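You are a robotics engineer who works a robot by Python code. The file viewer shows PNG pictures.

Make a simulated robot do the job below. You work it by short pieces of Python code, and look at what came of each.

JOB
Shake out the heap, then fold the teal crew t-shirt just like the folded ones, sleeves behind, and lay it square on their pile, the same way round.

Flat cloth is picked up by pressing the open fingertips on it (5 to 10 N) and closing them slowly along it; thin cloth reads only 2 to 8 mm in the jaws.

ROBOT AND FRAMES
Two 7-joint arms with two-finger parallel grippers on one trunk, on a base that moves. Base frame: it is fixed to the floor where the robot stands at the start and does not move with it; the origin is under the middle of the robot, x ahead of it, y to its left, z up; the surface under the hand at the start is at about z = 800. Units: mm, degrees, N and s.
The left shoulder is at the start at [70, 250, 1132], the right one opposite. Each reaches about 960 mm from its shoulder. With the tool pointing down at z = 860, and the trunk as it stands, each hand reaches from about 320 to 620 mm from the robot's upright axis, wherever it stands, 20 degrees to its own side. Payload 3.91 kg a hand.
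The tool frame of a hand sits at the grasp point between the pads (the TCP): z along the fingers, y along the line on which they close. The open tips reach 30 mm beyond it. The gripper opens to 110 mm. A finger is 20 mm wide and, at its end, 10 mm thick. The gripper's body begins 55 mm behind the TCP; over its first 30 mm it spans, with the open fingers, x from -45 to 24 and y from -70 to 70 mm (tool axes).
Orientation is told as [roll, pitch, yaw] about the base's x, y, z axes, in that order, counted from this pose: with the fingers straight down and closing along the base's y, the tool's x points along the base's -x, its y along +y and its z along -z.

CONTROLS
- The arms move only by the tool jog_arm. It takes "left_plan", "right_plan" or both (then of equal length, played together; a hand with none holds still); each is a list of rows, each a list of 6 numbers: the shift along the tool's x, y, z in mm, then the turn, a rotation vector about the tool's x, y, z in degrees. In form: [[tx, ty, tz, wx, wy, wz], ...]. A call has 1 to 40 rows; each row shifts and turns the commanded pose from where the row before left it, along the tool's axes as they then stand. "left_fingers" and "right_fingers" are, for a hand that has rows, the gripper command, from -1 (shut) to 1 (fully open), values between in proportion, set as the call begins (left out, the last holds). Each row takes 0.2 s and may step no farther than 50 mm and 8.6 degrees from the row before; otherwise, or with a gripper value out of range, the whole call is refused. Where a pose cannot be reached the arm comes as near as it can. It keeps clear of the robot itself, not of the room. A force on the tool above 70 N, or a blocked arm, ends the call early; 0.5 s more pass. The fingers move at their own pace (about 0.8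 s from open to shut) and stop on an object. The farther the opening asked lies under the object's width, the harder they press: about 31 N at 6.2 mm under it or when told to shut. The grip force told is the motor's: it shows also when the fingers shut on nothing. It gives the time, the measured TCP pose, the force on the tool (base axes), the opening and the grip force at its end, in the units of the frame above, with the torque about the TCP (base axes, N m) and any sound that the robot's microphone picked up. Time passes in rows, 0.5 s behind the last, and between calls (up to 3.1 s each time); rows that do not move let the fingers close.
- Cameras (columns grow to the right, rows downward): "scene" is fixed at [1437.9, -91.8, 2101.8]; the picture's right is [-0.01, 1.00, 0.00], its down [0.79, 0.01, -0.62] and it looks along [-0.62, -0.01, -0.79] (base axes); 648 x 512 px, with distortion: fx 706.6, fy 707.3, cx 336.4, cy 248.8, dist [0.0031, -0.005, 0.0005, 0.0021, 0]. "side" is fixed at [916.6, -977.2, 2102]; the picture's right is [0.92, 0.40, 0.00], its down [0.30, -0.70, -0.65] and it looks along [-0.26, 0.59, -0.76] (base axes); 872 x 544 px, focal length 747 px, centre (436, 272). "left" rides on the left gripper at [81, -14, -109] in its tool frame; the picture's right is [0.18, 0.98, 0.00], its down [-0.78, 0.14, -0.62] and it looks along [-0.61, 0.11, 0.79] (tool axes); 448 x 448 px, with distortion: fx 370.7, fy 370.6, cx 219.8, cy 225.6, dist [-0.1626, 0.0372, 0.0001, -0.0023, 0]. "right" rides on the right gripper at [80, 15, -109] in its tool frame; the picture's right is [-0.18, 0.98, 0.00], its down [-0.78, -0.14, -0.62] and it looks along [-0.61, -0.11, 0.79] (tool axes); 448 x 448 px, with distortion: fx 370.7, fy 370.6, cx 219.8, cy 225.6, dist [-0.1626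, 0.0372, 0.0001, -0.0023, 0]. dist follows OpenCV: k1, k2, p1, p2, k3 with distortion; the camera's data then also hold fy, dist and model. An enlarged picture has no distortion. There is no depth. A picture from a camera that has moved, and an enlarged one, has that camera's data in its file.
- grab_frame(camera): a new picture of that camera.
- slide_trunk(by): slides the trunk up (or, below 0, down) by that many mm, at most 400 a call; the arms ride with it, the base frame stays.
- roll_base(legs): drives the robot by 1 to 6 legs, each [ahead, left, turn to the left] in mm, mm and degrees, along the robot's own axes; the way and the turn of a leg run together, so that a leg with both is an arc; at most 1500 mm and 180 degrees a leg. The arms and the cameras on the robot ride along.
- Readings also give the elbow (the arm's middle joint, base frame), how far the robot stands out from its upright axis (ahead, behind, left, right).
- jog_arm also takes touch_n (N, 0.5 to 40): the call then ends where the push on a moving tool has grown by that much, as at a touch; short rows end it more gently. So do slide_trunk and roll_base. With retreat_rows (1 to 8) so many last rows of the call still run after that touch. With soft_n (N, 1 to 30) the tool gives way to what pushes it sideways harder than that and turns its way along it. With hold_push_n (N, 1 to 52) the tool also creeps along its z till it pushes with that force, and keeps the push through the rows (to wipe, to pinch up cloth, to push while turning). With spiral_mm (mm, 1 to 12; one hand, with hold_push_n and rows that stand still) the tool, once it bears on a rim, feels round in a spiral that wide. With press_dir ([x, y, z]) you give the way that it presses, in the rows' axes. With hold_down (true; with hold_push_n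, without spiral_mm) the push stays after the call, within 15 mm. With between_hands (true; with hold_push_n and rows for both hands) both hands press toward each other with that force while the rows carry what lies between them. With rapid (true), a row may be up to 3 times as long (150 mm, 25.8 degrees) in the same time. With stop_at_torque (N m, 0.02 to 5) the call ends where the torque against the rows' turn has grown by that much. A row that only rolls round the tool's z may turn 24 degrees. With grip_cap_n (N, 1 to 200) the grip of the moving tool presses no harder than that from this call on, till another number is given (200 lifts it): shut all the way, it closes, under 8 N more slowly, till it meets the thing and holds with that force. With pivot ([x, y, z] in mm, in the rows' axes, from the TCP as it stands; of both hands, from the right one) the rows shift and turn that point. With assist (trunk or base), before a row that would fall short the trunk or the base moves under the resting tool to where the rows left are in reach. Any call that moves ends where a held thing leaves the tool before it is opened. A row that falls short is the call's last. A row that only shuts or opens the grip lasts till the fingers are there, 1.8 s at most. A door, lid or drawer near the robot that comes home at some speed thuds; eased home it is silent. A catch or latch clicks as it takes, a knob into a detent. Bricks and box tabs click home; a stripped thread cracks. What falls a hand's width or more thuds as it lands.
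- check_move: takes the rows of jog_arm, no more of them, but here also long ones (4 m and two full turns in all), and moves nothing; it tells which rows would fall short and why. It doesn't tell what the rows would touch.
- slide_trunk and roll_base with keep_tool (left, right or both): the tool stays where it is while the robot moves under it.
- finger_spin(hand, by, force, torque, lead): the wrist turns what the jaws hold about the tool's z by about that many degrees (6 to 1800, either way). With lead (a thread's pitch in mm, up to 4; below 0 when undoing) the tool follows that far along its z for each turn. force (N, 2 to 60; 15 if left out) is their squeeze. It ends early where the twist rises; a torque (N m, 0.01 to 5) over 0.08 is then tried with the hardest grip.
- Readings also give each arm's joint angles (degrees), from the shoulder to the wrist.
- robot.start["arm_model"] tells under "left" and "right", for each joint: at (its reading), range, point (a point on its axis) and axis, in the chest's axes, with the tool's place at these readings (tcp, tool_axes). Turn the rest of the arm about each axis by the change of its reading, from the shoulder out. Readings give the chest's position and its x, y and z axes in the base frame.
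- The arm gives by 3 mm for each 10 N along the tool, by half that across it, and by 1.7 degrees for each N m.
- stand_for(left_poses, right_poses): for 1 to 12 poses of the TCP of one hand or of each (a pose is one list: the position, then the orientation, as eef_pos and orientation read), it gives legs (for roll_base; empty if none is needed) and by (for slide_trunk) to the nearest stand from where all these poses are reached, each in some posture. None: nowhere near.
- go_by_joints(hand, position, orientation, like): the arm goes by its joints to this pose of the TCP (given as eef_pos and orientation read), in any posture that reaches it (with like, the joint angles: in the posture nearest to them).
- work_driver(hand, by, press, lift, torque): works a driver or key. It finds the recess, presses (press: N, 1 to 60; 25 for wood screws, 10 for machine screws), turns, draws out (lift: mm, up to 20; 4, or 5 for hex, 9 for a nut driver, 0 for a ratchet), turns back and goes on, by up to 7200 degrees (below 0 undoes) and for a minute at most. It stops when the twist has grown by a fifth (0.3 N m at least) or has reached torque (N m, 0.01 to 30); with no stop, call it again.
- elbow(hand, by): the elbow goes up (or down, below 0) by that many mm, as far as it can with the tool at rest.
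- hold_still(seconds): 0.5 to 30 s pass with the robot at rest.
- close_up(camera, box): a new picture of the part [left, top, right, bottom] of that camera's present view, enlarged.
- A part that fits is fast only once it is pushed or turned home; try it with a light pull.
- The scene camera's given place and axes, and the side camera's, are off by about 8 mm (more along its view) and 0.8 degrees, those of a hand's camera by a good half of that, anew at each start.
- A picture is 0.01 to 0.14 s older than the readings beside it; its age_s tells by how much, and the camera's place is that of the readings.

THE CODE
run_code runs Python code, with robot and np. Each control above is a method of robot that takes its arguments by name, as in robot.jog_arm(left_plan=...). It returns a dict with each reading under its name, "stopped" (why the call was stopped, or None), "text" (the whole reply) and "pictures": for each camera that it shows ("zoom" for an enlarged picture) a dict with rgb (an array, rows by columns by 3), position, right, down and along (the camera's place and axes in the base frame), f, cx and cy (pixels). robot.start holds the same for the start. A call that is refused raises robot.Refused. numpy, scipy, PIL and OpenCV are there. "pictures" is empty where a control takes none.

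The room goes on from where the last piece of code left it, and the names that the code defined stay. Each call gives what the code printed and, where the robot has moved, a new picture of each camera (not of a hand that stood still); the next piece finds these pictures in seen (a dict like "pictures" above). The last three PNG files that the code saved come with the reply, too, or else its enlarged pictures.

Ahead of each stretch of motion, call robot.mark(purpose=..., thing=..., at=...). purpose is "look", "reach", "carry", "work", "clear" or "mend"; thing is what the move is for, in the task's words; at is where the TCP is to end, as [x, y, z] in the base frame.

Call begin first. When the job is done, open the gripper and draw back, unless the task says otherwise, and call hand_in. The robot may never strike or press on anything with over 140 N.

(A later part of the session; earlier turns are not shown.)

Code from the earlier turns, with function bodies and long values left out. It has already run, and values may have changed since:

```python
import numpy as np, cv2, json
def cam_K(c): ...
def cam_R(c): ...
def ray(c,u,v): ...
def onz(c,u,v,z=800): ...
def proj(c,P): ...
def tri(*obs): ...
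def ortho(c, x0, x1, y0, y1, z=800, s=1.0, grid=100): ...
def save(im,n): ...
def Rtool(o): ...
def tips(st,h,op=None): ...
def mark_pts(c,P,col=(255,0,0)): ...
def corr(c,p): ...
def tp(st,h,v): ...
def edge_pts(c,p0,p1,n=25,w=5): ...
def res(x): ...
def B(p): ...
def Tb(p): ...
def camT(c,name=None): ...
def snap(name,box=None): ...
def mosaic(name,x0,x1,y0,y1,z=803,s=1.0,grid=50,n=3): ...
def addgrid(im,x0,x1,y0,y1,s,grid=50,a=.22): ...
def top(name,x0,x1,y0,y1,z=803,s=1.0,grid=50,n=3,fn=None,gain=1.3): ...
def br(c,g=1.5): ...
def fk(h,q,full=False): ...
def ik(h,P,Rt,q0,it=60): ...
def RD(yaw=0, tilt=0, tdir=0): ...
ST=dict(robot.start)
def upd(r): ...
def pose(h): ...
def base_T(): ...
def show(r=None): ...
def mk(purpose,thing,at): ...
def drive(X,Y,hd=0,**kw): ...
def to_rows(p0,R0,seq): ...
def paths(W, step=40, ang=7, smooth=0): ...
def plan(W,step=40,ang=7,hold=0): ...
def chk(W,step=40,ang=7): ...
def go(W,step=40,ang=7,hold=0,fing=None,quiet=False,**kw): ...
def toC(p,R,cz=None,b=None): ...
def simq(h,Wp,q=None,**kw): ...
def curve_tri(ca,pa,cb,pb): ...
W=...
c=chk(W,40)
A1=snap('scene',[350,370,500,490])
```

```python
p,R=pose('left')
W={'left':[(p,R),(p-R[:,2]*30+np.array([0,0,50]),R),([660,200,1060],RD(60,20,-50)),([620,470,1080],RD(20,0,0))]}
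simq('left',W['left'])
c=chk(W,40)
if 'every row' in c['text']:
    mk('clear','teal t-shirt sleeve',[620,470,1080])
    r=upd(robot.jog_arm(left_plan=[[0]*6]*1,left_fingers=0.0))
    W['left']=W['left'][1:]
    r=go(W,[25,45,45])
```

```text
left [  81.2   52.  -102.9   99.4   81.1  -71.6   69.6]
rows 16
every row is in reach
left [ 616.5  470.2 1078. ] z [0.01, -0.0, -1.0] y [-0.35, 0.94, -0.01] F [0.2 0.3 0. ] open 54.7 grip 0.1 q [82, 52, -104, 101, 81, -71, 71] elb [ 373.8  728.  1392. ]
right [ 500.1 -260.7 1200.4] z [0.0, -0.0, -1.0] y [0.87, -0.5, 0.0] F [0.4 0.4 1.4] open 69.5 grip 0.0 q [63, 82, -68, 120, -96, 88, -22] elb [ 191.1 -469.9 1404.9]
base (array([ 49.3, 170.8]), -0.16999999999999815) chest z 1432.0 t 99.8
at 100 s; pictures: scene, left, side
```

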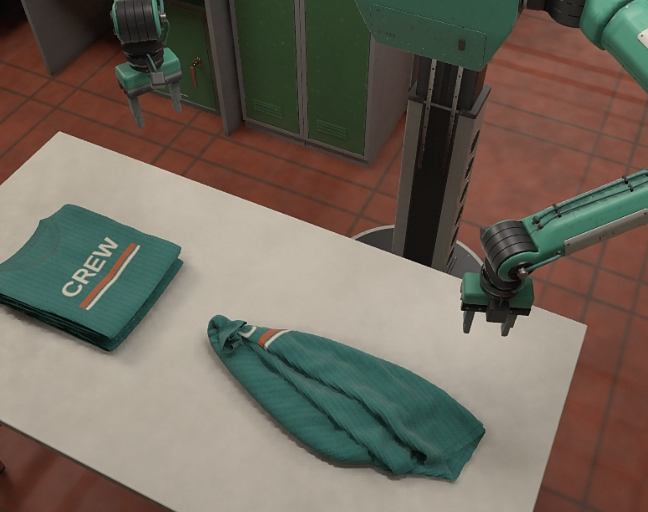

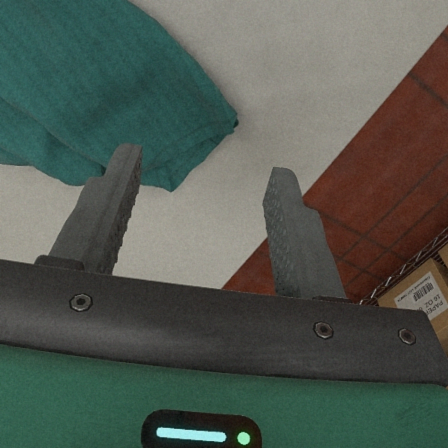

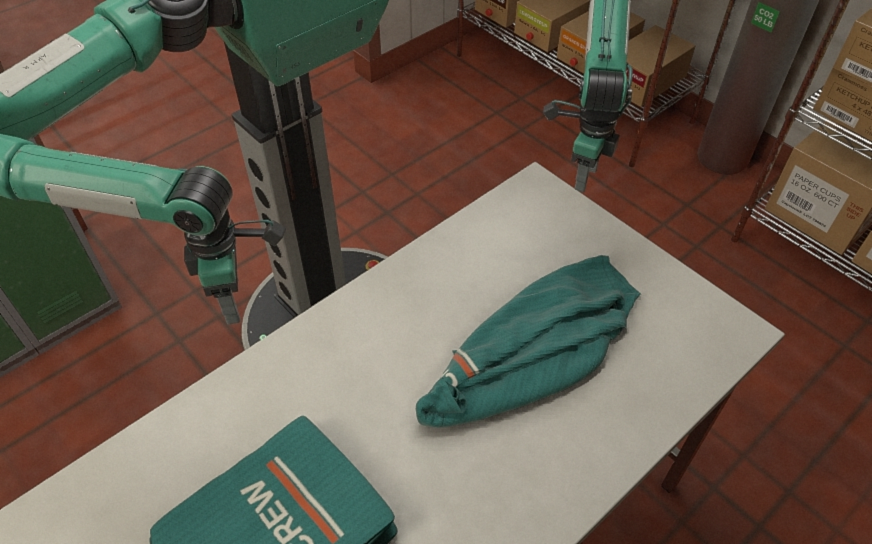

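```python
A1=snap('scene',[360,420,450,490]);A2=snap('side',[555,275,665,360]);A3=snap('left',[40,70,250,210])
save(br(A1,2.1),'a.png');save(br(A2,2.1),'b.png');save(br(A3,2.1),'c.png')
```

```text
at 100 s; pictures: a.png, b.png, c.png
```

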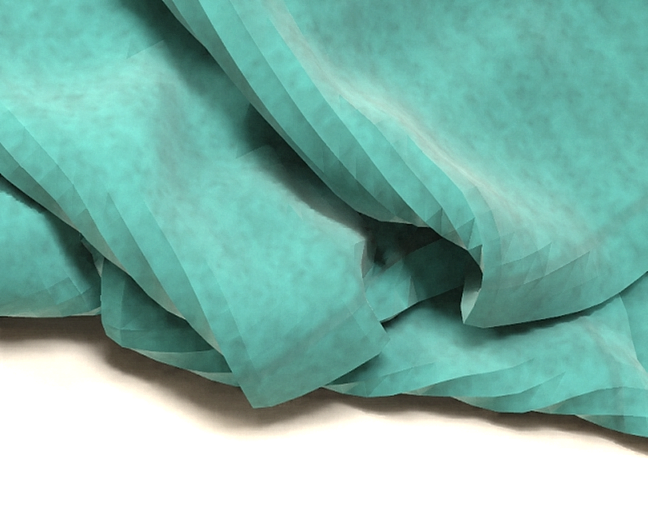

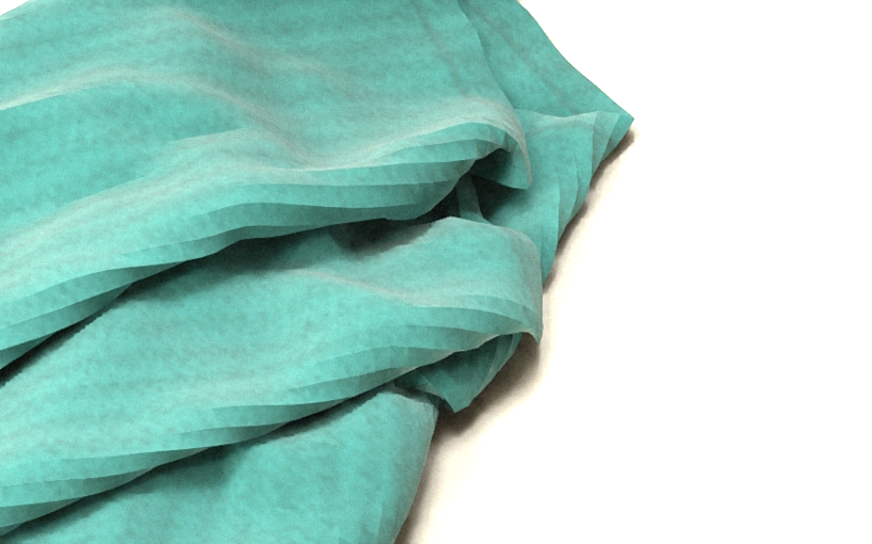

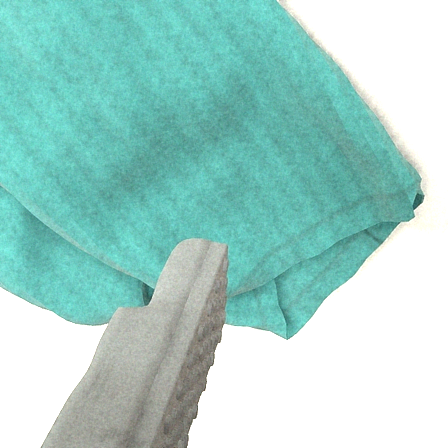

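```python
B1=snap('scene',[200,305,300,380]);B2=snap('side',[405,345,525,435])
save(br(B1,2.1),'a.png');save(br(B2,2.1),'b.png')
print('flap tip',tri((A1,253,407),(A2,540,345)),'flap2',tri((A1,385,335),(A2,530,235)),'flap3',tri((A1,365,240),(A2,452,217)))
print('under',tri((A1,108,335),(A2,455,412)),'top fold',tri((A1,470,325),(A2,528,188)))
```

```text
flap tip (array([829.8, 408.3, 810.2]), [0.4, 0.4]) flap2 (array([802.5, 432.8, 822.2]), [0.7, 0.7]) flap3 (array([780.8, 418.7, 822.8]), [0.5, 0.5])
under (array([828.2, 366.7, 809.8]), [0.3, 0.3]) top fold (array([788. , 451.5, 817.1]), [0.5, 0.5])
at 100 s; pictures: a.png, b.png
```

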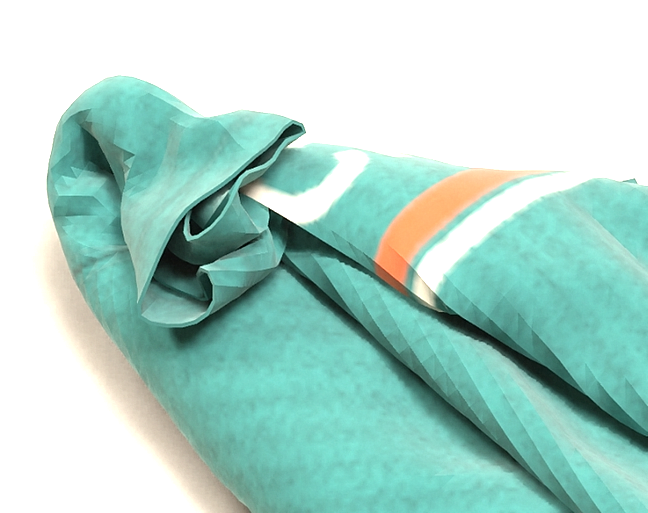

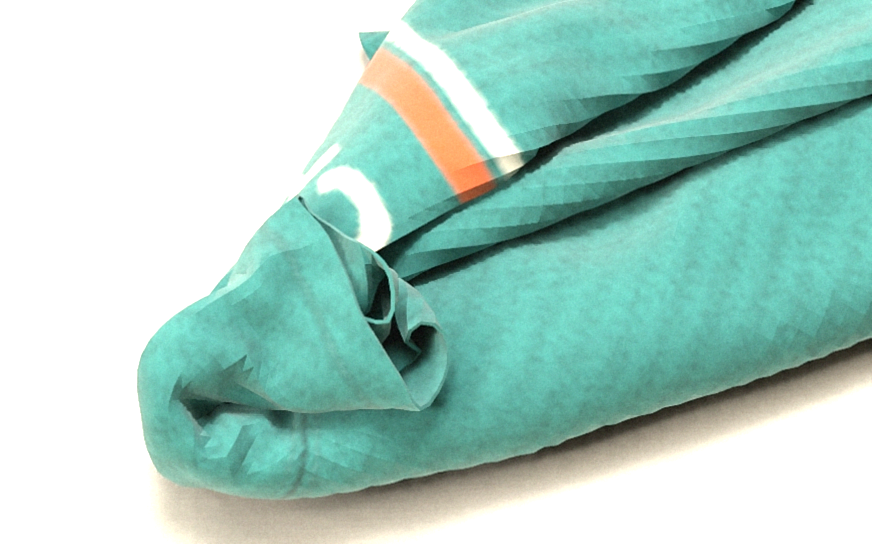

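```python
SC=snap('scene');SD=snap('side')
print('shelf legs',onz(SD,632,165,0),onz(SD,460,60,0),onz(SD,737,238,0),'cyl',onz(SD,725,170,0),'table leg',onz(SD,668,490,0))
C1=snap('scene',[440,405,500,460]);C2=snap('side',[575,245,645,300])
save(br(C1,2.1),'a.png');save(br(C2,2.1),'b.png')
for b,cz in (((100,300,0),1250),((100,320,15),1432),((110,320,0),1300)):
    q,e=ik('right',*toC([690,510,828],RD(-110),cz,b),ST['right_joint angles']);print(b,cz,q,e)
```

```text
shelf legs [  58.5 1656.7    0. ] [-957.7 1628.3    0. ] [ 583.9 1630.9    0. ] cyl [ 333.4 1920.1    0. ] table leg [1023.3  616.5    0. ]
(100, 300, 0) 1250 [  62.7  -18.5  -83.1   42.7 -118.8   81.4   -8.2] 0.48736855823963715
(100, 320, 15) 1432 [  50.3   -4.7  -82.5   36.7 -123.4   65.3   -8.8] 0.10803864957887346
(110, 320, 0) 1300 [  58.4  -16.2  -84.5   43.4 -121.3   78.    -8.5] 0.35733383189510887
at 100 s; pictures: a.png, b.png
```

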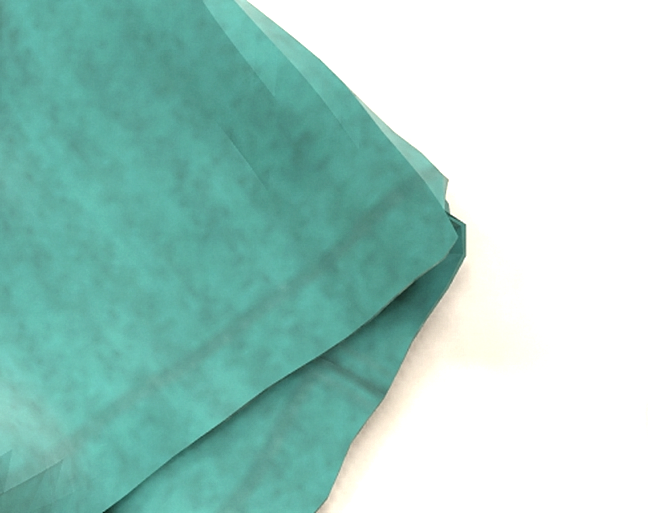

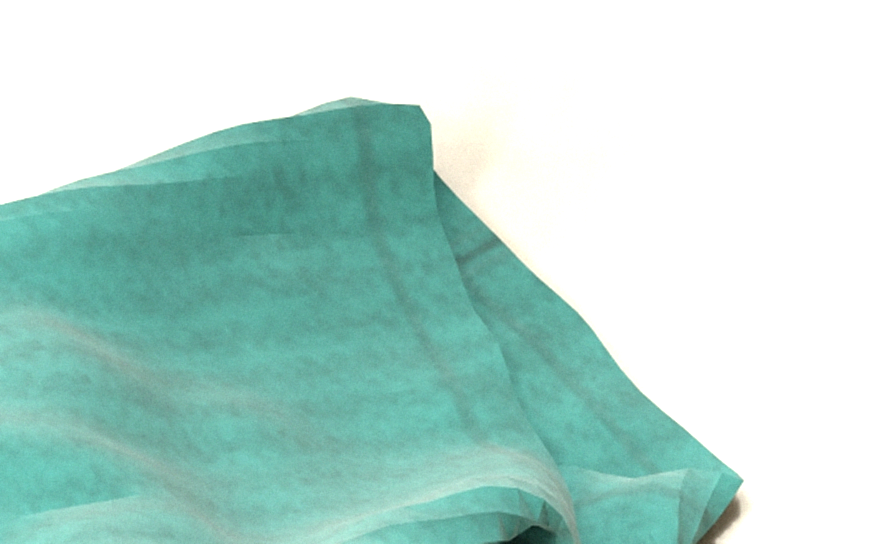

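```python
print(tri((C1,388,393),(C2,500,240)),tri((C1,457,238),(C2,430,122)),tri((C1,447,180),(C2,352,97)),tri((C1,400,185),(C2,362,125)))
mk('reach','teal t-shirt hem corner',[667,497,830])
r=drive(100,325,15);show(r)
W={'right':[([660,400,1030],RD(-112)),([667,497,900],RD(-110))]}
simq('right',W['right']+[([667,497,826],RD(-110))])
c=chk({'right':W['right']+[([667,497,826],RD(-110))]},45)
if 'every row' in c['text']:
    r=go(W,45,fing={'right':62})
```

```text
(array([706.6, 527.9, 802.6]), [1.0, 1.0]) (array([679. , 529.8, 820.8]), [2.6, 2.6]) (array([663. , 524.2, 817.1]), [0.3, 0.3]) (array([671.6, 515.6, 822. ]), [0.9, 0.9])
left [ 567.4  762.3 1077.3] z [0.01, -0.0, -1.0] y [-0.58, 0.81, -0.01] F [-0.1  0.2 -0.3] open 54.7 grip 0.0 q [82, 52, -104, 101, 81, -71, 71] elb [ 265.7  948.2 1391.9]
right [ 646.2   27.  1200.9] z [0.0, -0.0, -1.0] y [0.97, -0.25, 0.0] F [0.1 0.5 1.5] open 69.5 grip 0.1 q [63, 82, -68, 120, -96, 88, -22] elb [ 402.6 -257.3 1405. ]
base (array([ 96.6, 322.5]), 15.13) chest z 1432.3 t 101.8
right [  49.4    0.3  -84.9   46.3 -124.    66.3   -3.4]
rows 16
every row is in reach
left [ 567.4  762.9 1076.8] z [0.01, -0.0, -1.0] y [-0.58, 0.81, -0.01] F [ 0.4  0.4 -0.2] open 54.7 grip 0.0 q [82, 52, -104, 101, 80, -71, 71] elb [ 266.1  947.2 1392. ]
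right [666.4 498.  899.8] z [-0.0, 0.0, -1.0] y [0.94, -0.34, -0.0] F [0.4 0.5 1.8] open 62.6 grip 0.1 q [53, 7, -84, 64, -124, 75, 4] elb [ 549.5  157.3 1195.9]
base (array([ 96.5, 322.2]), 15.13) chest z 1432.3 t 105.1
at 105 s; pictures: scene, right, left, side
```

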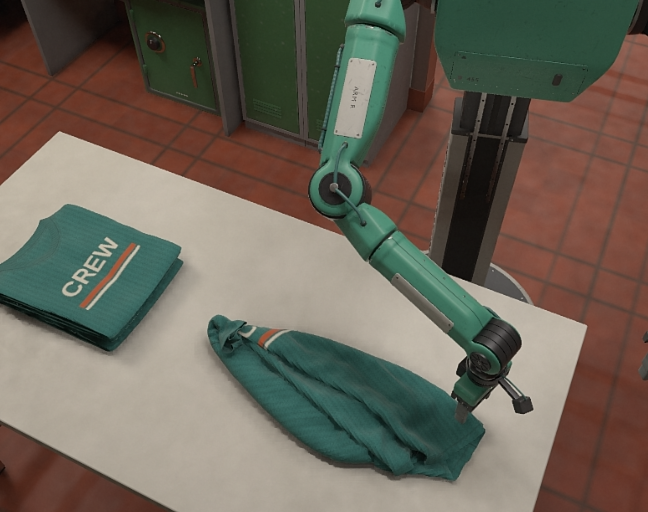

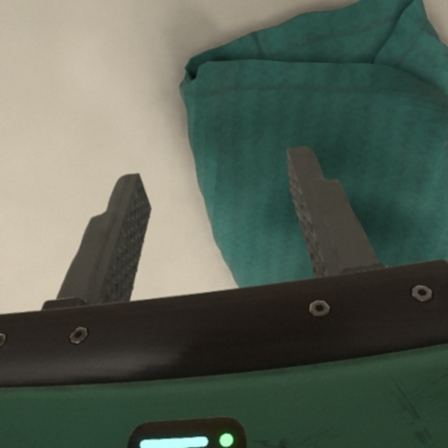

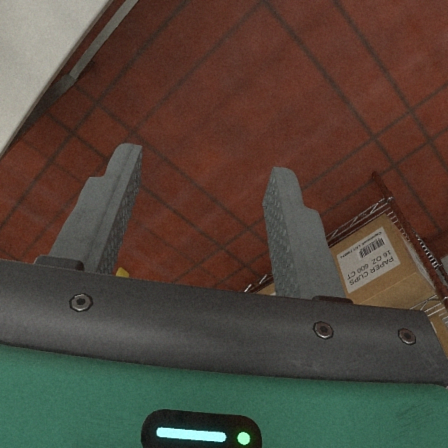

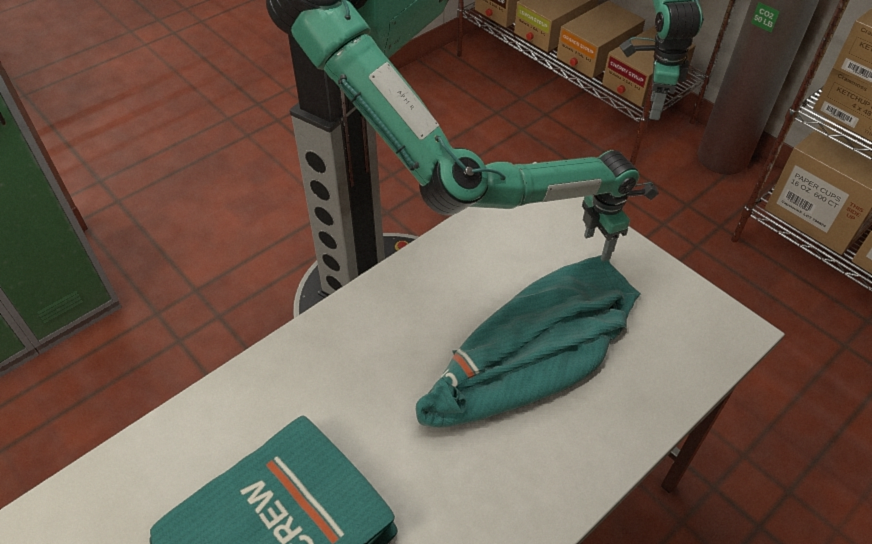

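```python
a=camT(seen['right'])
print(onz(a,181,85,815),onz(a,190,140,815),onz(a,255,32,803),onz(a,300,62,815))
def touch(h,z=822,n=6,step=5):
    p,R=pose(h);return go({h:[(np.r_[p[:2],z],R)]},step,touch_n=n,quiet=True)
def slowclose(hs,push=7,start=None,n=None,shift=None):
    # close under a held push; the grip cap makes the jaws go slowly
    kw={}
    for h in hs:
        rows=[[0.]*6]*6
        if shift is not None and h in shift:
            d=pose(h)[1].T@np.array(shift[h],float)/5;rows=[[float(v) for v in d]+[0.,0.,0.]]*5+[[0.]*6]
        kw[h+'_plan']=rows+[[0.]*6]*2;kw[h+'_fingers']=-1
    return upd(robot.jog_arm(hold_push_n=push,grip_cap_n=40,**kw))
r=go({'right':[([669,495,848],RD(-110))]},26,quiet=True)
r=touch('right');show()
b=snap('right');save(br(b,1.6),'a.png')
r=slowclose(['right']);show(r)
```

```text
[660.3 528.1 815. ] [647.3 499.2 815. ] [706.  530.1 803. ] [719.4 508.2 815. ]
STOPPED: stopped in row 5 (right hand): the force on the tool changed by as much as was asked; the commanded pose now lies on the row's line, as far along as the tool got
left [ 567.4  762.4 1077. ] z [0.01, -0.0, -1.0] y [-0.58, 0.81, -0.01] F [-0.2  0.5  0. ] open 54.7 grip 0.0 q [82, 52, -104, 101, 80, -71, 71] elb [ 266.1  947.2 1392. ]
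right [670.9 493.6 835.1] z [0.0, 0.0, -1.0] y [0.94, -0.34, 0.0] F [ 0.3 -0.5  1.7] open 62.6 grip 0.6 q [50, 3, -85, 52, -124, 68, -1] elb [ 528.8  180.8 1176.9]
base (array([ 96.5, 322.2]), 15.13) chest z 1432.2 t 108.2
left [ 567.4  762.5 1077. ] z [0.01, -0.0, -1.0] y [-0.58, 0.81, -0.01] F [-0.   0.3 -0.2] open 54.7 grip 0.1 q [82, 52, -104, 101, 81, -71, 71] elb [ 266.1  947.2 1392. ]
right [670.7 494.6 835.2] z [0.0, -0.0, -1.0] y [0.94, -0.34, 0.0] F [-0.1 -0.7  5.9] open 4.4 grip 6.7 q [50, 3, -85, 51, -124, 68, -1] elb [ 528.9  182.9 1177.1]
base (array([ 96.5, 322.2]), 15.13) chest z 1432.2 t 114.9
at 115 s; pictures: scene, right, side, a.png
```

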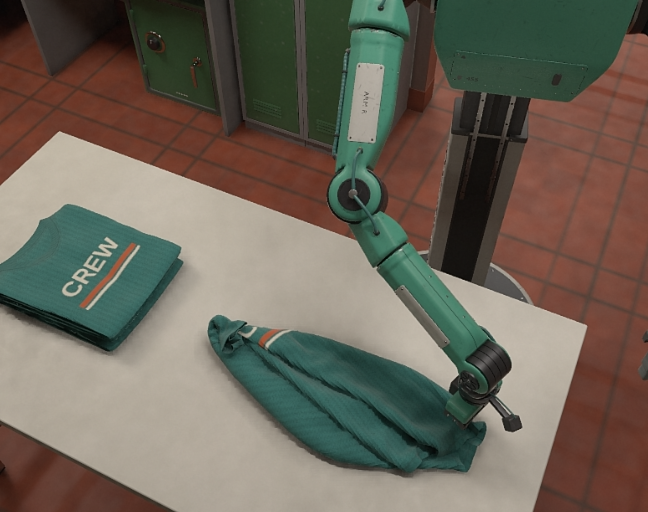

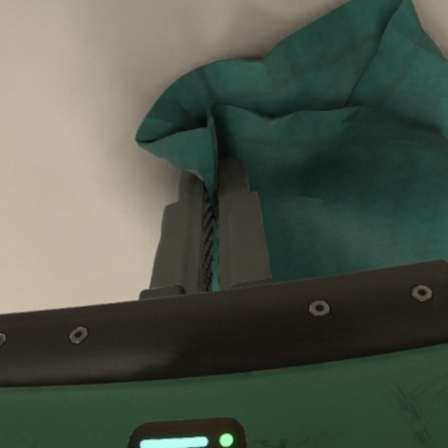

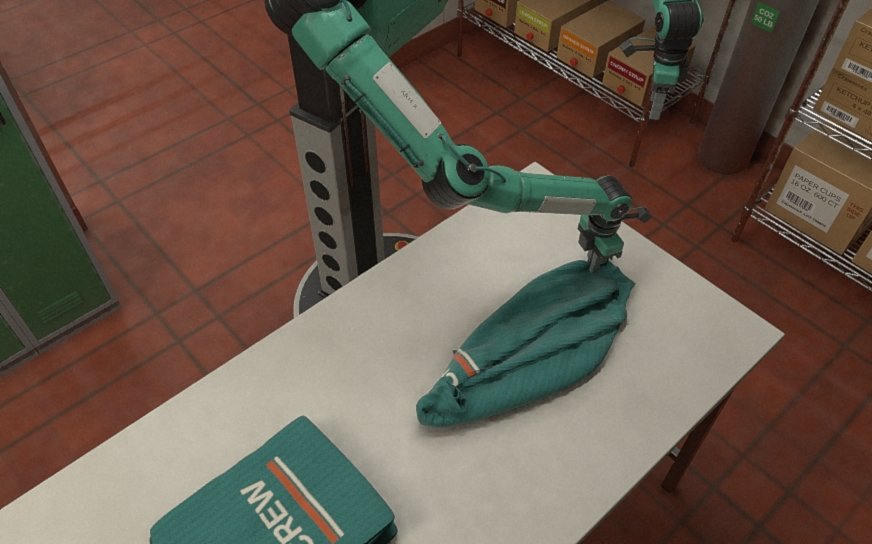

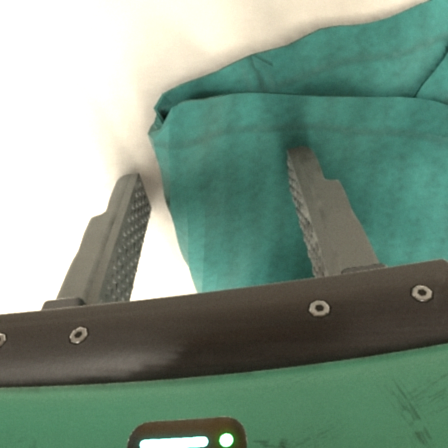

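```python
r=upd(robot.jog_arm(right_plan=[[0]*6]*2,right_fingers=-1,grip_cap_n=200));show(r)
b=snap('right',[130,70,310,250]);save(br(b,1.9),'a.png')
```

```text
left [ 567.2  762.4 1077.2] z [0.01, -0.0, -1.0] y [-0.58, 0.81, -0.01] F [0.  0.1 0. ] open 54.7 grip 0.0 q [82, 52, -104, 101, 81, -71, 71] elb [ 266.1  947.2 1392. ]
right [670.6 494.5 835.2] z [0.0, -0.0, -1.0] y [0.94, -0.34, 0.0] F [ 0.3 -0.4  5.4] open 4.4 grip 6.8 q [50, 3, -85, 51, -124, 68, -1] elb [ 528.9  182.9 1177.1]
base (array([ 96.5, 322.2]), 15.13) chest z 1432.1 t 115.4
at 115 s; pictures: scene, side, a.png
```

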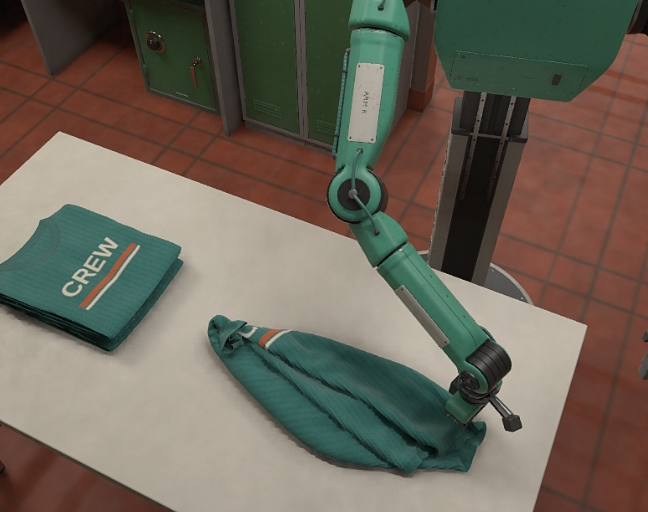

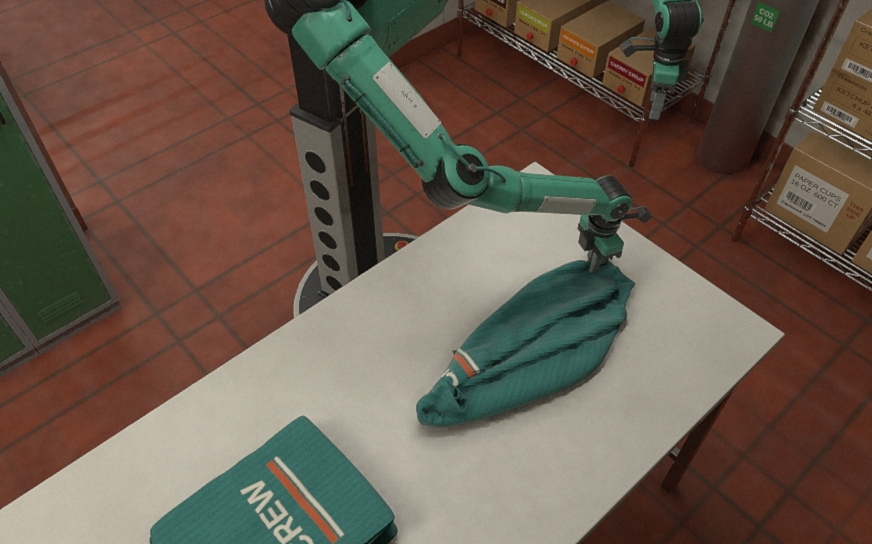

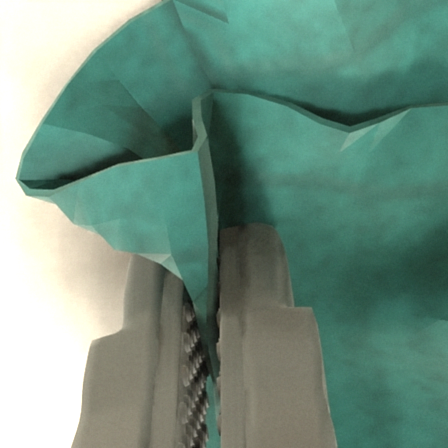

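```python
print(r['text'])
r=upd(robot.jog_arm(right_plan=[[0]*6]*1,right_fingers=-0.99,grip_cap_n=200));print(ST['right_opening'],ST['right_grip_force'],ST['clock'])
if ST['right_grip_force']<25:
    r=upd(robot.jog_arm(right_plan=[[0]*6]*1,right_fingers=-1));print(ST['right_opening'],ST['right_grip_force'],ST['clock'])
```

```text
clock: 115.4
left_eef_pos: [834.1, 455.2, 1077.2]
left_orientation: [-0.4, -0.3, 10.8]
left_contact_force: [0.1, 0.1, 0.0]
left_mean force: [0.17, 0.35, -0.07]
left_moment: [-0.02, 0.01, 0.0]
left_opening: 54.7
left_grip_force: 0.0
left_joint angles: [82.0, 52.5, -103.9, 101.2, 80.6, -70.8, 71.3]
left_elbow: [637.9, 749.0, 1392.0]
right_eef_pos: [816.0, 168.6, 835.2]
right_orientation: [0.1, -0.2, -134.8]
right_contact_force: [0.1, -0.5, 5.4]
right_mean force: [0.1, -0.48, 5.3]
right_moment: [-0.06, -0.02, 0.0]
right_opening: 4.4
right_grip_force: 6.8
right_joint angles: [50.2, 3.0, -85.4, 51.3, -124.2, 67.8, -1.1]
right_elbow: [556.9, -55.1, 1177.1]
right joints allow a turn about the tool's z of: [190.0, -170.0]
trunk travel left (down, up): [-868.0, 72.0]
robot x, y, heading: [222.4, 252.3, -9.6]
stands out: [680.0, 290.0, 640.0, 330.0]
chest position: [230.3, 256.3, 1432.1]
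chest axes: [[0.9862, -0.1654, -0.0036], [0.1654, 0.9862, -0.0013], [0.0038, 0.0007, 1.0]]
4.4 7.1 115.7
4.4 6.7 116.0
at 116 s; pictures: scene, side
```

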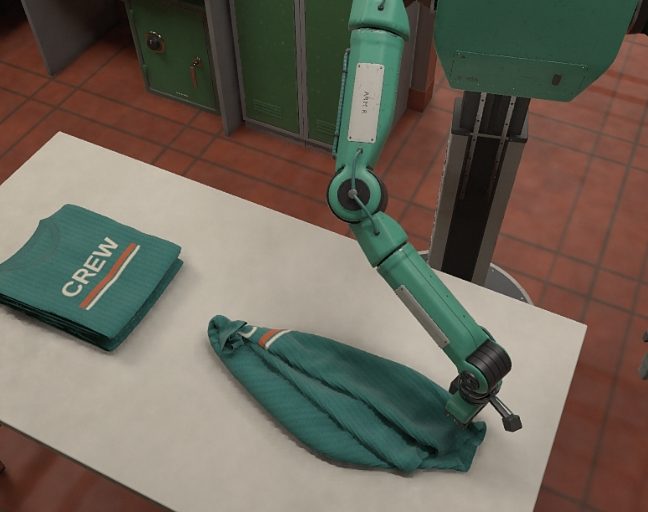

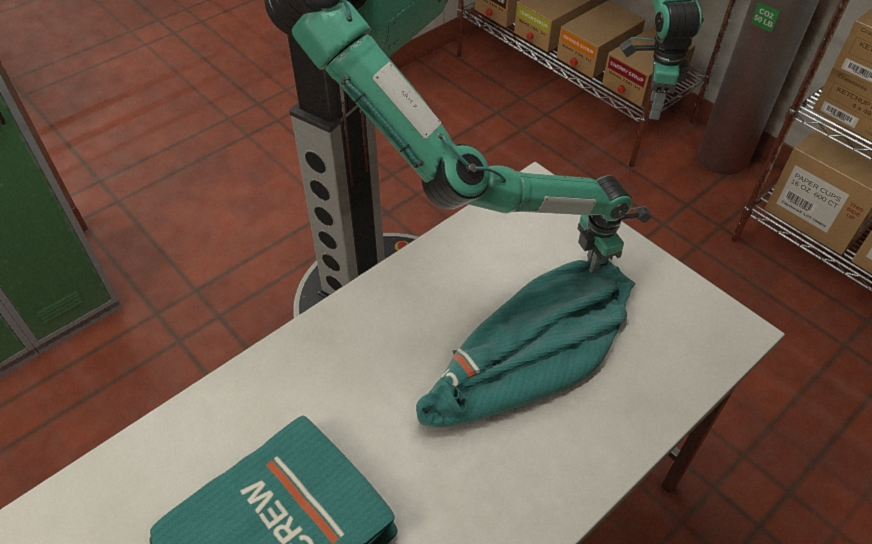

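```python
r=upd(robot.jog_arm(right_plan=[[0,0,-0.6,0,0,0],[0,0,-0.6,0,0,0],[0]*6,[0]*6],right_fingers=-1,grip_cap_n=200));print(ST['right_opening'],ST['right_grip_force'],ST['clock'],ST['right_contact_force'])
```

```text
4.4 6.7 116.9 [0.2, -0.2, 3.3]
at 117 s; pictures: scene, side
```

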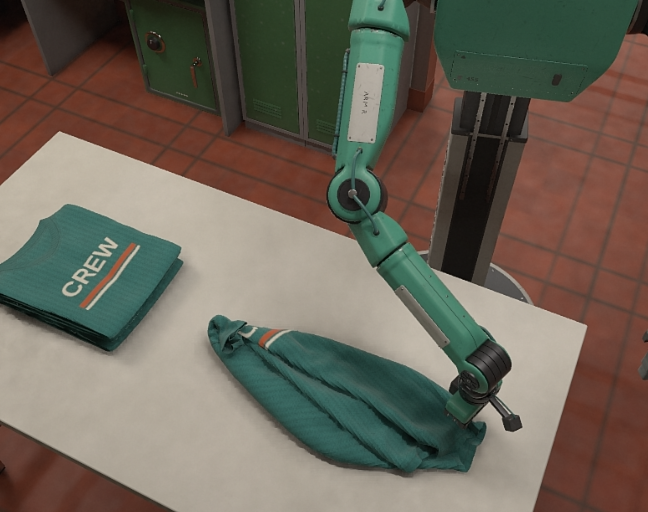

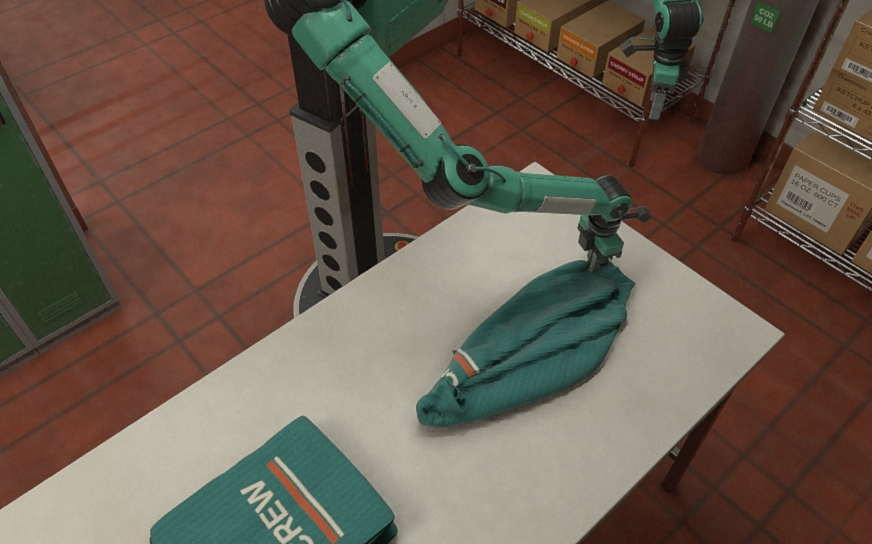

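```python
mk('mend','teal t-shirt hem: roll the side seam up',[800,470,862])
r=go({'right':[([700,492,870],RD(-110,4,20)),([760,482,875],RD(-110,12,20)),([805,474,862],RD(-110,18,20))]},22,hold=1,grip_cap_n=200)
C1=snap('scene',[400,390,510,490]);C2=snap('side',[555,245,675,335])
save(br(C1,2.1),'a.png');save(br(C2,2.1),'b.png')
```

```text
left [ 567.4  762.5 1077.1] z [0.01, -0.0, -1.0] y [-0.58, 0.81, -0.01] F [ 0.1  0.5 -0.1] open 54.7 grip 0.0 q [82, 53, -104, 101, 80, -71, 71] elb [ 265.6  948.2 1391.9]
right [805.5 473.5 860.1] z [0.29, 0.11, -0.95] y [0.9, -0.36, 0.23] F [-0.4 -0.4 -0.3] open 3.9 grip 5.5 q [55, 4, -85, 42, -130, 52, -6] elb [ 549.4  179.3 1202.9]
base (array([ 96.5, 322.2]), 15.13) chest z 1432.1 t 119.3
at 120 s; pictures: scene, right, side, a.png, b.png
```

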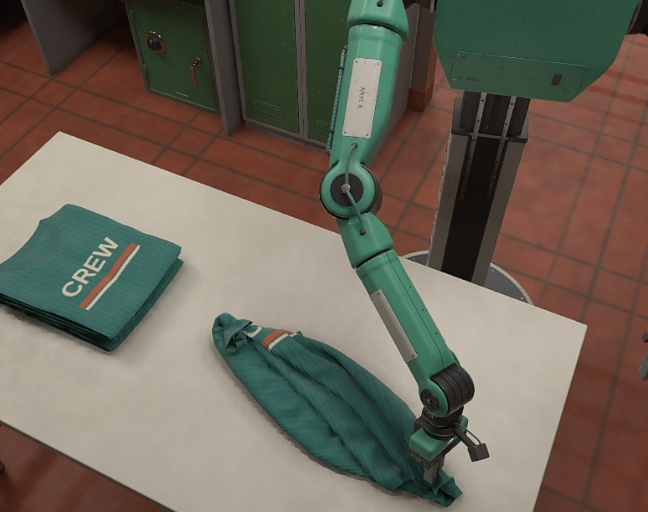

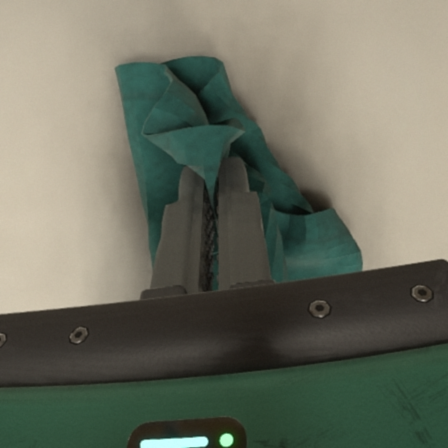

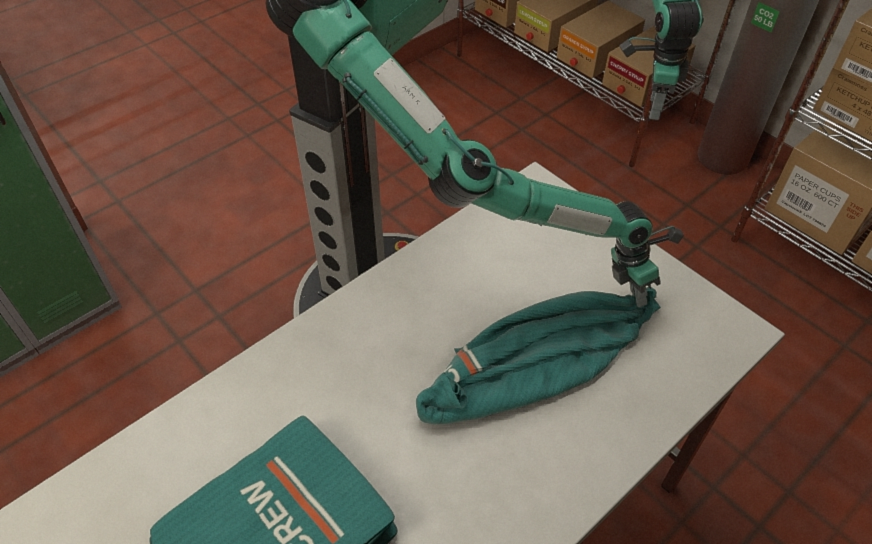

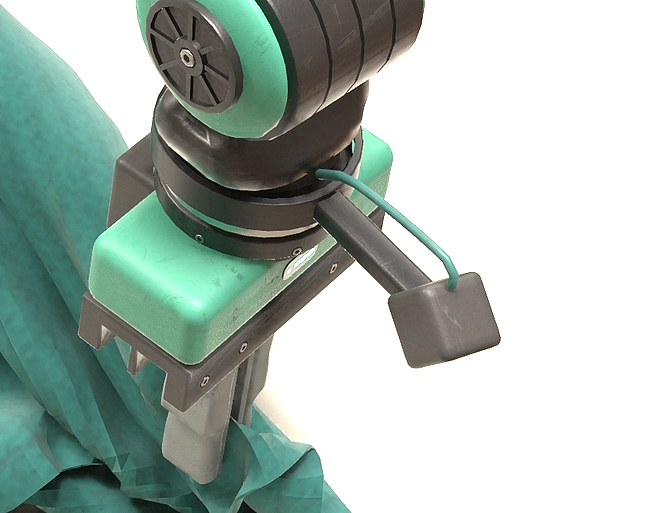

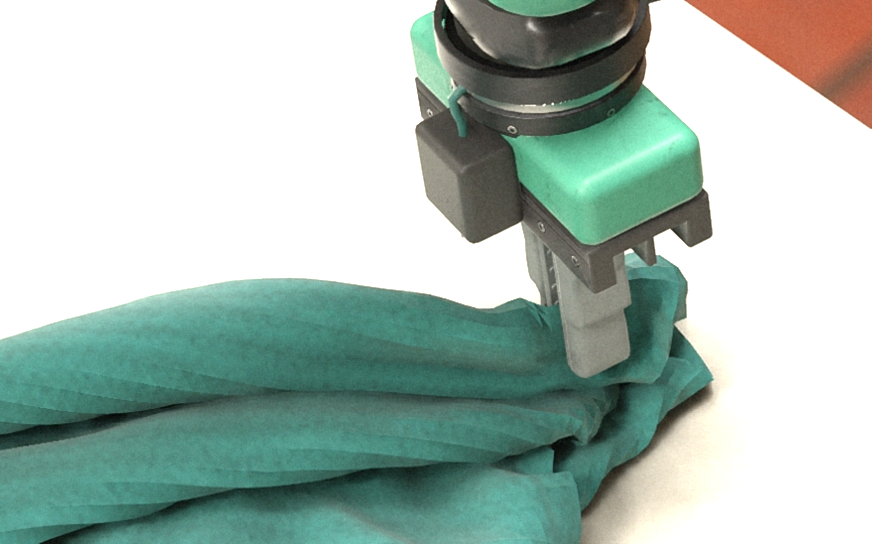

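```python
b=snap('right',[100,40,280,220]);save(br(b,2.0),'a.png')
C1=snap('scene',[420,460,475,510]);save(br(C1,2.1),'b.png')
```

```text
at 120 s; pictures: a.png, b.png
```

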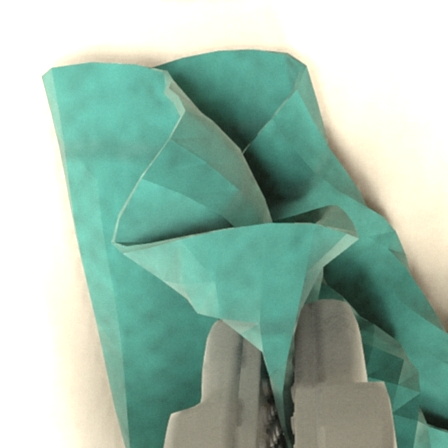

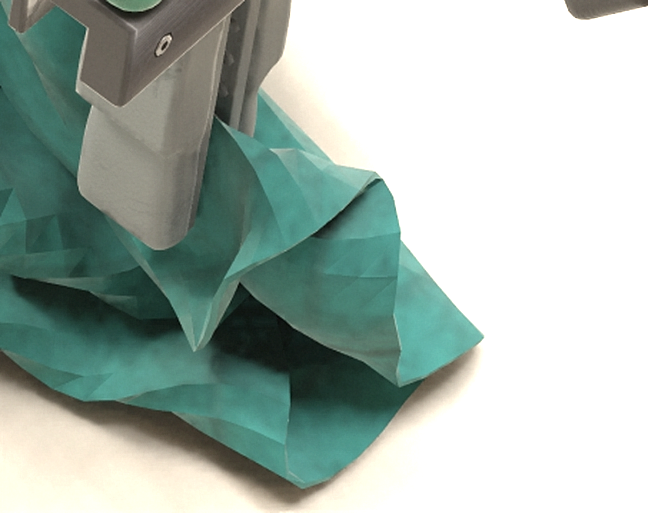

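```python
print(tri((b,45,75),(C1,482,338)),tri((b,168,72),(C1,400,385)),tri((b,115,242),(C1,378,178)))
mk('reach','teal t-shirt hem corner',[780,505,830])
p,R=pose('right')
r=upd(robot.jog_arm(right_plan=[[0]*6],right_fingers=-0.1))
W={'right':[(p+[-5,0,45],R),([770,490,1020],RD(-112,8,50))]}
simq('right',W['right'])
r=go(W,[22,40],grip_cap_n=200,quiet=True)
r=upd(robot.slide_trunk(by=-110));show(r)
C1=snap('scene',[400,440,480,510]);save(br(C1,2.1),'b.png')
b=snap('right',[110,0,330,220]);save(br(b,1.8),'a.png')
```

```text
(array([802.9, 535.1, 805.8]), [2.5, 2.5]) (array([821.2, 524.3, 814.5]), [2.2, 2.2]) (array([797.2, 508.4, 835.6]), [2.5, 2.5])
right [  63.6   10.3  -79.    62.1 -117.7   75.4   -1.6]
left [567.5 762.  968.2] z [0.01, -0.0, -1.0] y [-0.58, 0.81, -0.01] F [-0.1  0.4 -0.1] open 54.7 grip 0.1 q [82, 53, -104, 101, 81, -71, 71] elb [ 265.7  948.3 1281.9]
right [769.1 490.4 911.2] z [0.09, 0.1, -0.99] y [0.93, -0.37, 0.05] F [-0.   0.1 -0.2] open 49.7 grip 0.1 q [64, 12, -79, 65, -119, 76, 0] elb [ 591.4  136.  1150.2]
base (array([ 96.5, 322.2]), 15.13) chest z 1321.7 t 124.4
at 124 s; pictures: scene, right, left, side, b.png, a.png
```

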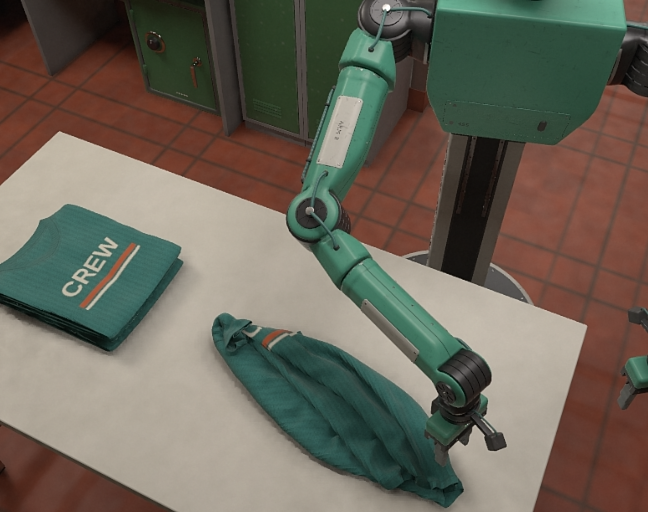

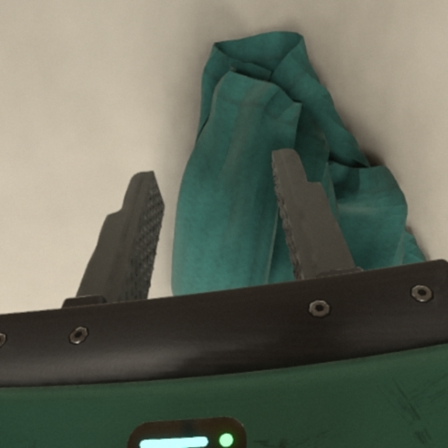

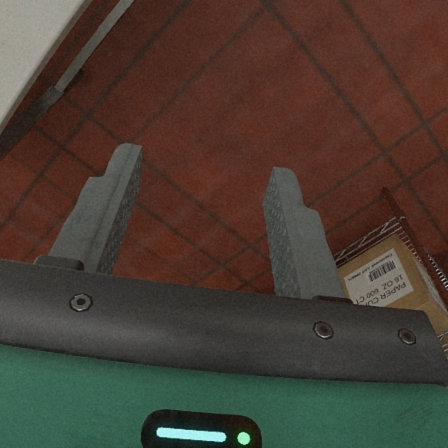

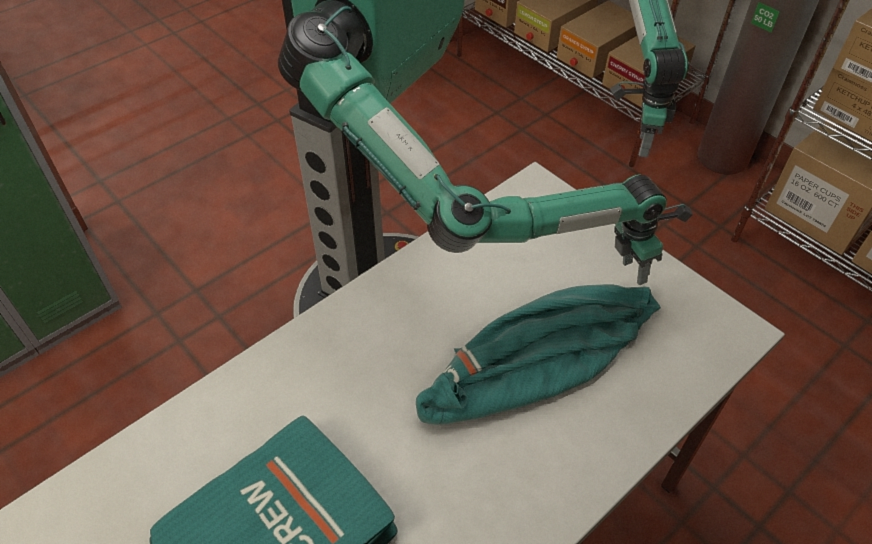

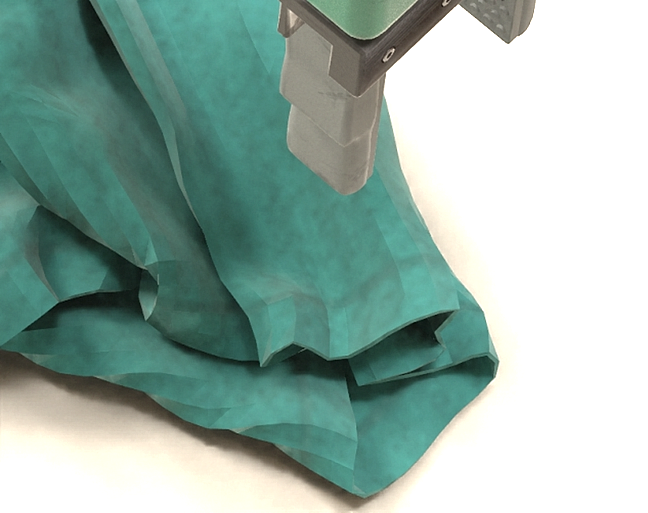

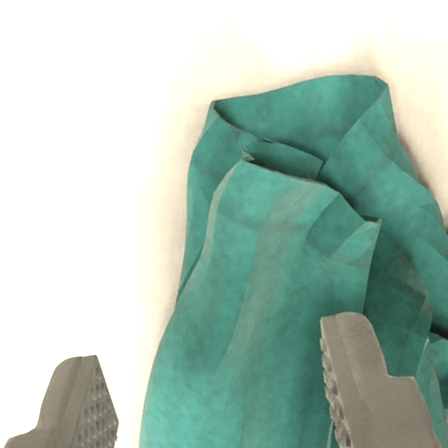

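```python
print('corner',tri((b,213,103),(C1,497,365)),'pleat',tri((b,245,160),(C1,458,308)),'kink',tri((b,322,162),(C1,360,385)),'top',tri((b,380,222),(C1,262,365)),tri((b,385,82),(C1,365,497)))
for uv in ((192,160),(185,260),(177,300)): print(onz(b,*uv,806))
for uv in ((212,205),(195,265),(155,360)): print(onz(b,*uv,820))
```

```text
corner (array([797.5, 534. , 806. ]), [2.1, 2.1]) pleat (array([797.6, 519.6, 828.4]), [1.5, 1.5]) kink (array([816.7, 503.7, 804.3]), [1.3, 1.3]) top (array([823.7, 479.3, 807. ]), [1.0, 1.0]) (array([842.4, 513.6, 804.8]), [0.5, 0.5])
[784.4 526.6 806. ]
[766.1 503.  806. ]
[756.6 493.6 806. ]
[783.7 514.7 820. ]
[770.  502.9 820. ]
[742.4 484.4 820. ]
at 124 s; pictures: none, as the robot has not moved
```

```python
Rg=RD(-132,9,-42)
c=chk({'right':[([781,507,860],Rg),([781,507,824],Rg)]})
r=go({'right':[([781,507,852],Rg)]},22,fing={'right':44},grip_cap_n=200,quiet=True)
r=touch('right',822,7);print(pose('right')[0],ST['right_contact_force'])
b=snap('right');save(br(b,1.6),'a.png')
r=upd(robot.jog_arm(right_plan=[[0]*6]*4,right_fingers=-1,hold_push_n=7));show(r)
```

```text
rows 5
every row is in reach
STOPPED: stopped in row 5 (right hand): the force on the tool changed by as much as was asked; the commanded pose now lies on the row's line, as far along as the tool got
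[781.4 506.7 837.2] [-0.1, 0.1, 0.5]
left [567.4 762.3 967.5] z [0.01, -0.0, -1.0] y [-0.58, 0.81, -0.01] F [ 0.1  0.4 -0.1] open 54.7 grip 0.0 q [82, 52, -104, 101, 81, -71, 71] elb [ 266.1  947.3 1282.1]
right [782.  507.3 836.2] z [0.11, -0.11, -0.99] y [0.73, -0.66, 0.15] F [-0.3 -0.9  7.1] open 4.4 grip 30.6 q [62, -2, -82, 40, -124, 76, 14] elb [ 562.1  230.5 1135.9]
base (array([ 96.5, 322.1]), 15.13) chest z 1321.9 t 129.0
at 129 s; pictures: scene, right, side, a.png
```

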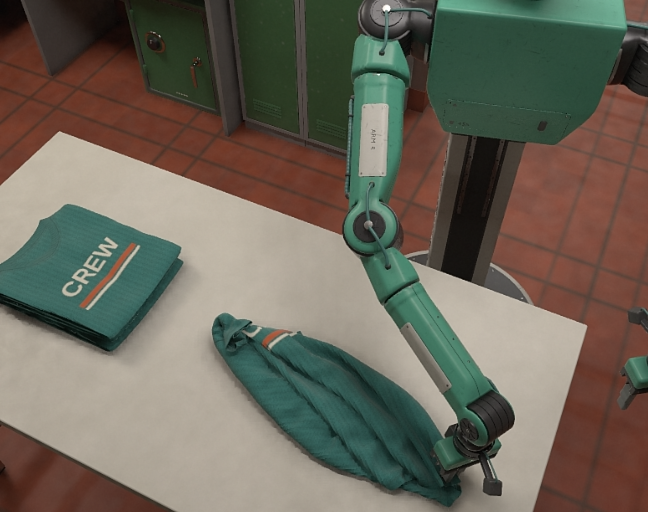

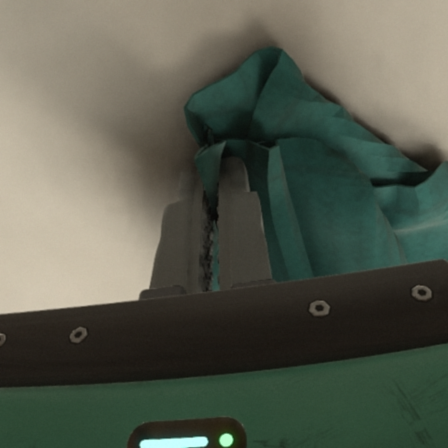

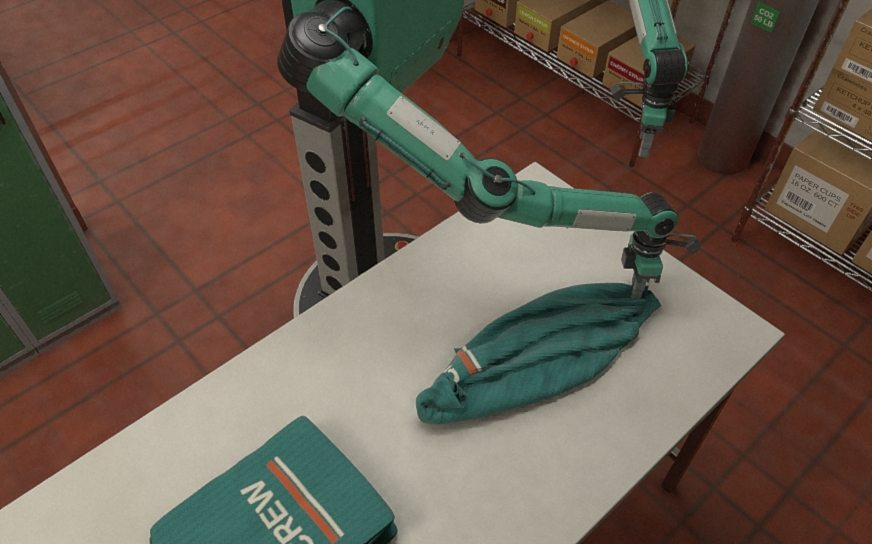

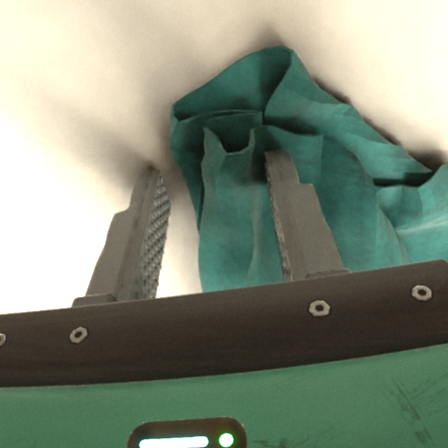

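```python
W={'right':[([770,470,1000],RD(-140,10,20)),([745,390,1350],RD(-195,20,30)),([735,330,1680],RD(-245,55,40))]}
simq('right',W['right'])
c=chk(W,40,8.3)
if 'every row' in c['text']:
    mk('work','teal t-shirt: lift by the hem and shake out',[735,330,1680])
    r=go(W,40,8.3,hold=3)
```

```text
right [ 107.9   20.5  -33.4   78.9 -117.3  106.8  127. ]
rows 23
every row is in reach
left [567.9 762.  967.5] z [0.01, -0.0, -1.0] y [-0.58, 0.81, -0.01] F [ 0.   0.4 -0.1] open 54.7 grip 0.1 q [82, 52, -104, 101, 81, -71, 71] elb [ 266.1  947.3 1282.1]
right [ 733.   327.8 1677.1] z [0.63, 0.53, -0.57] y [-0.59, -0.16, -0.79] F [ 0.6  0.5 -0.4] open 4.4 grip 30.9 q [116, 30, -50, 81, -103, 97, 132] elb [ 582.7    8.8 1487.9]
base (array([ 96.5, 322.2]), 15.13) chest z 1322.4 t 135.2
at 136 s; pictures: scene, right, side
```

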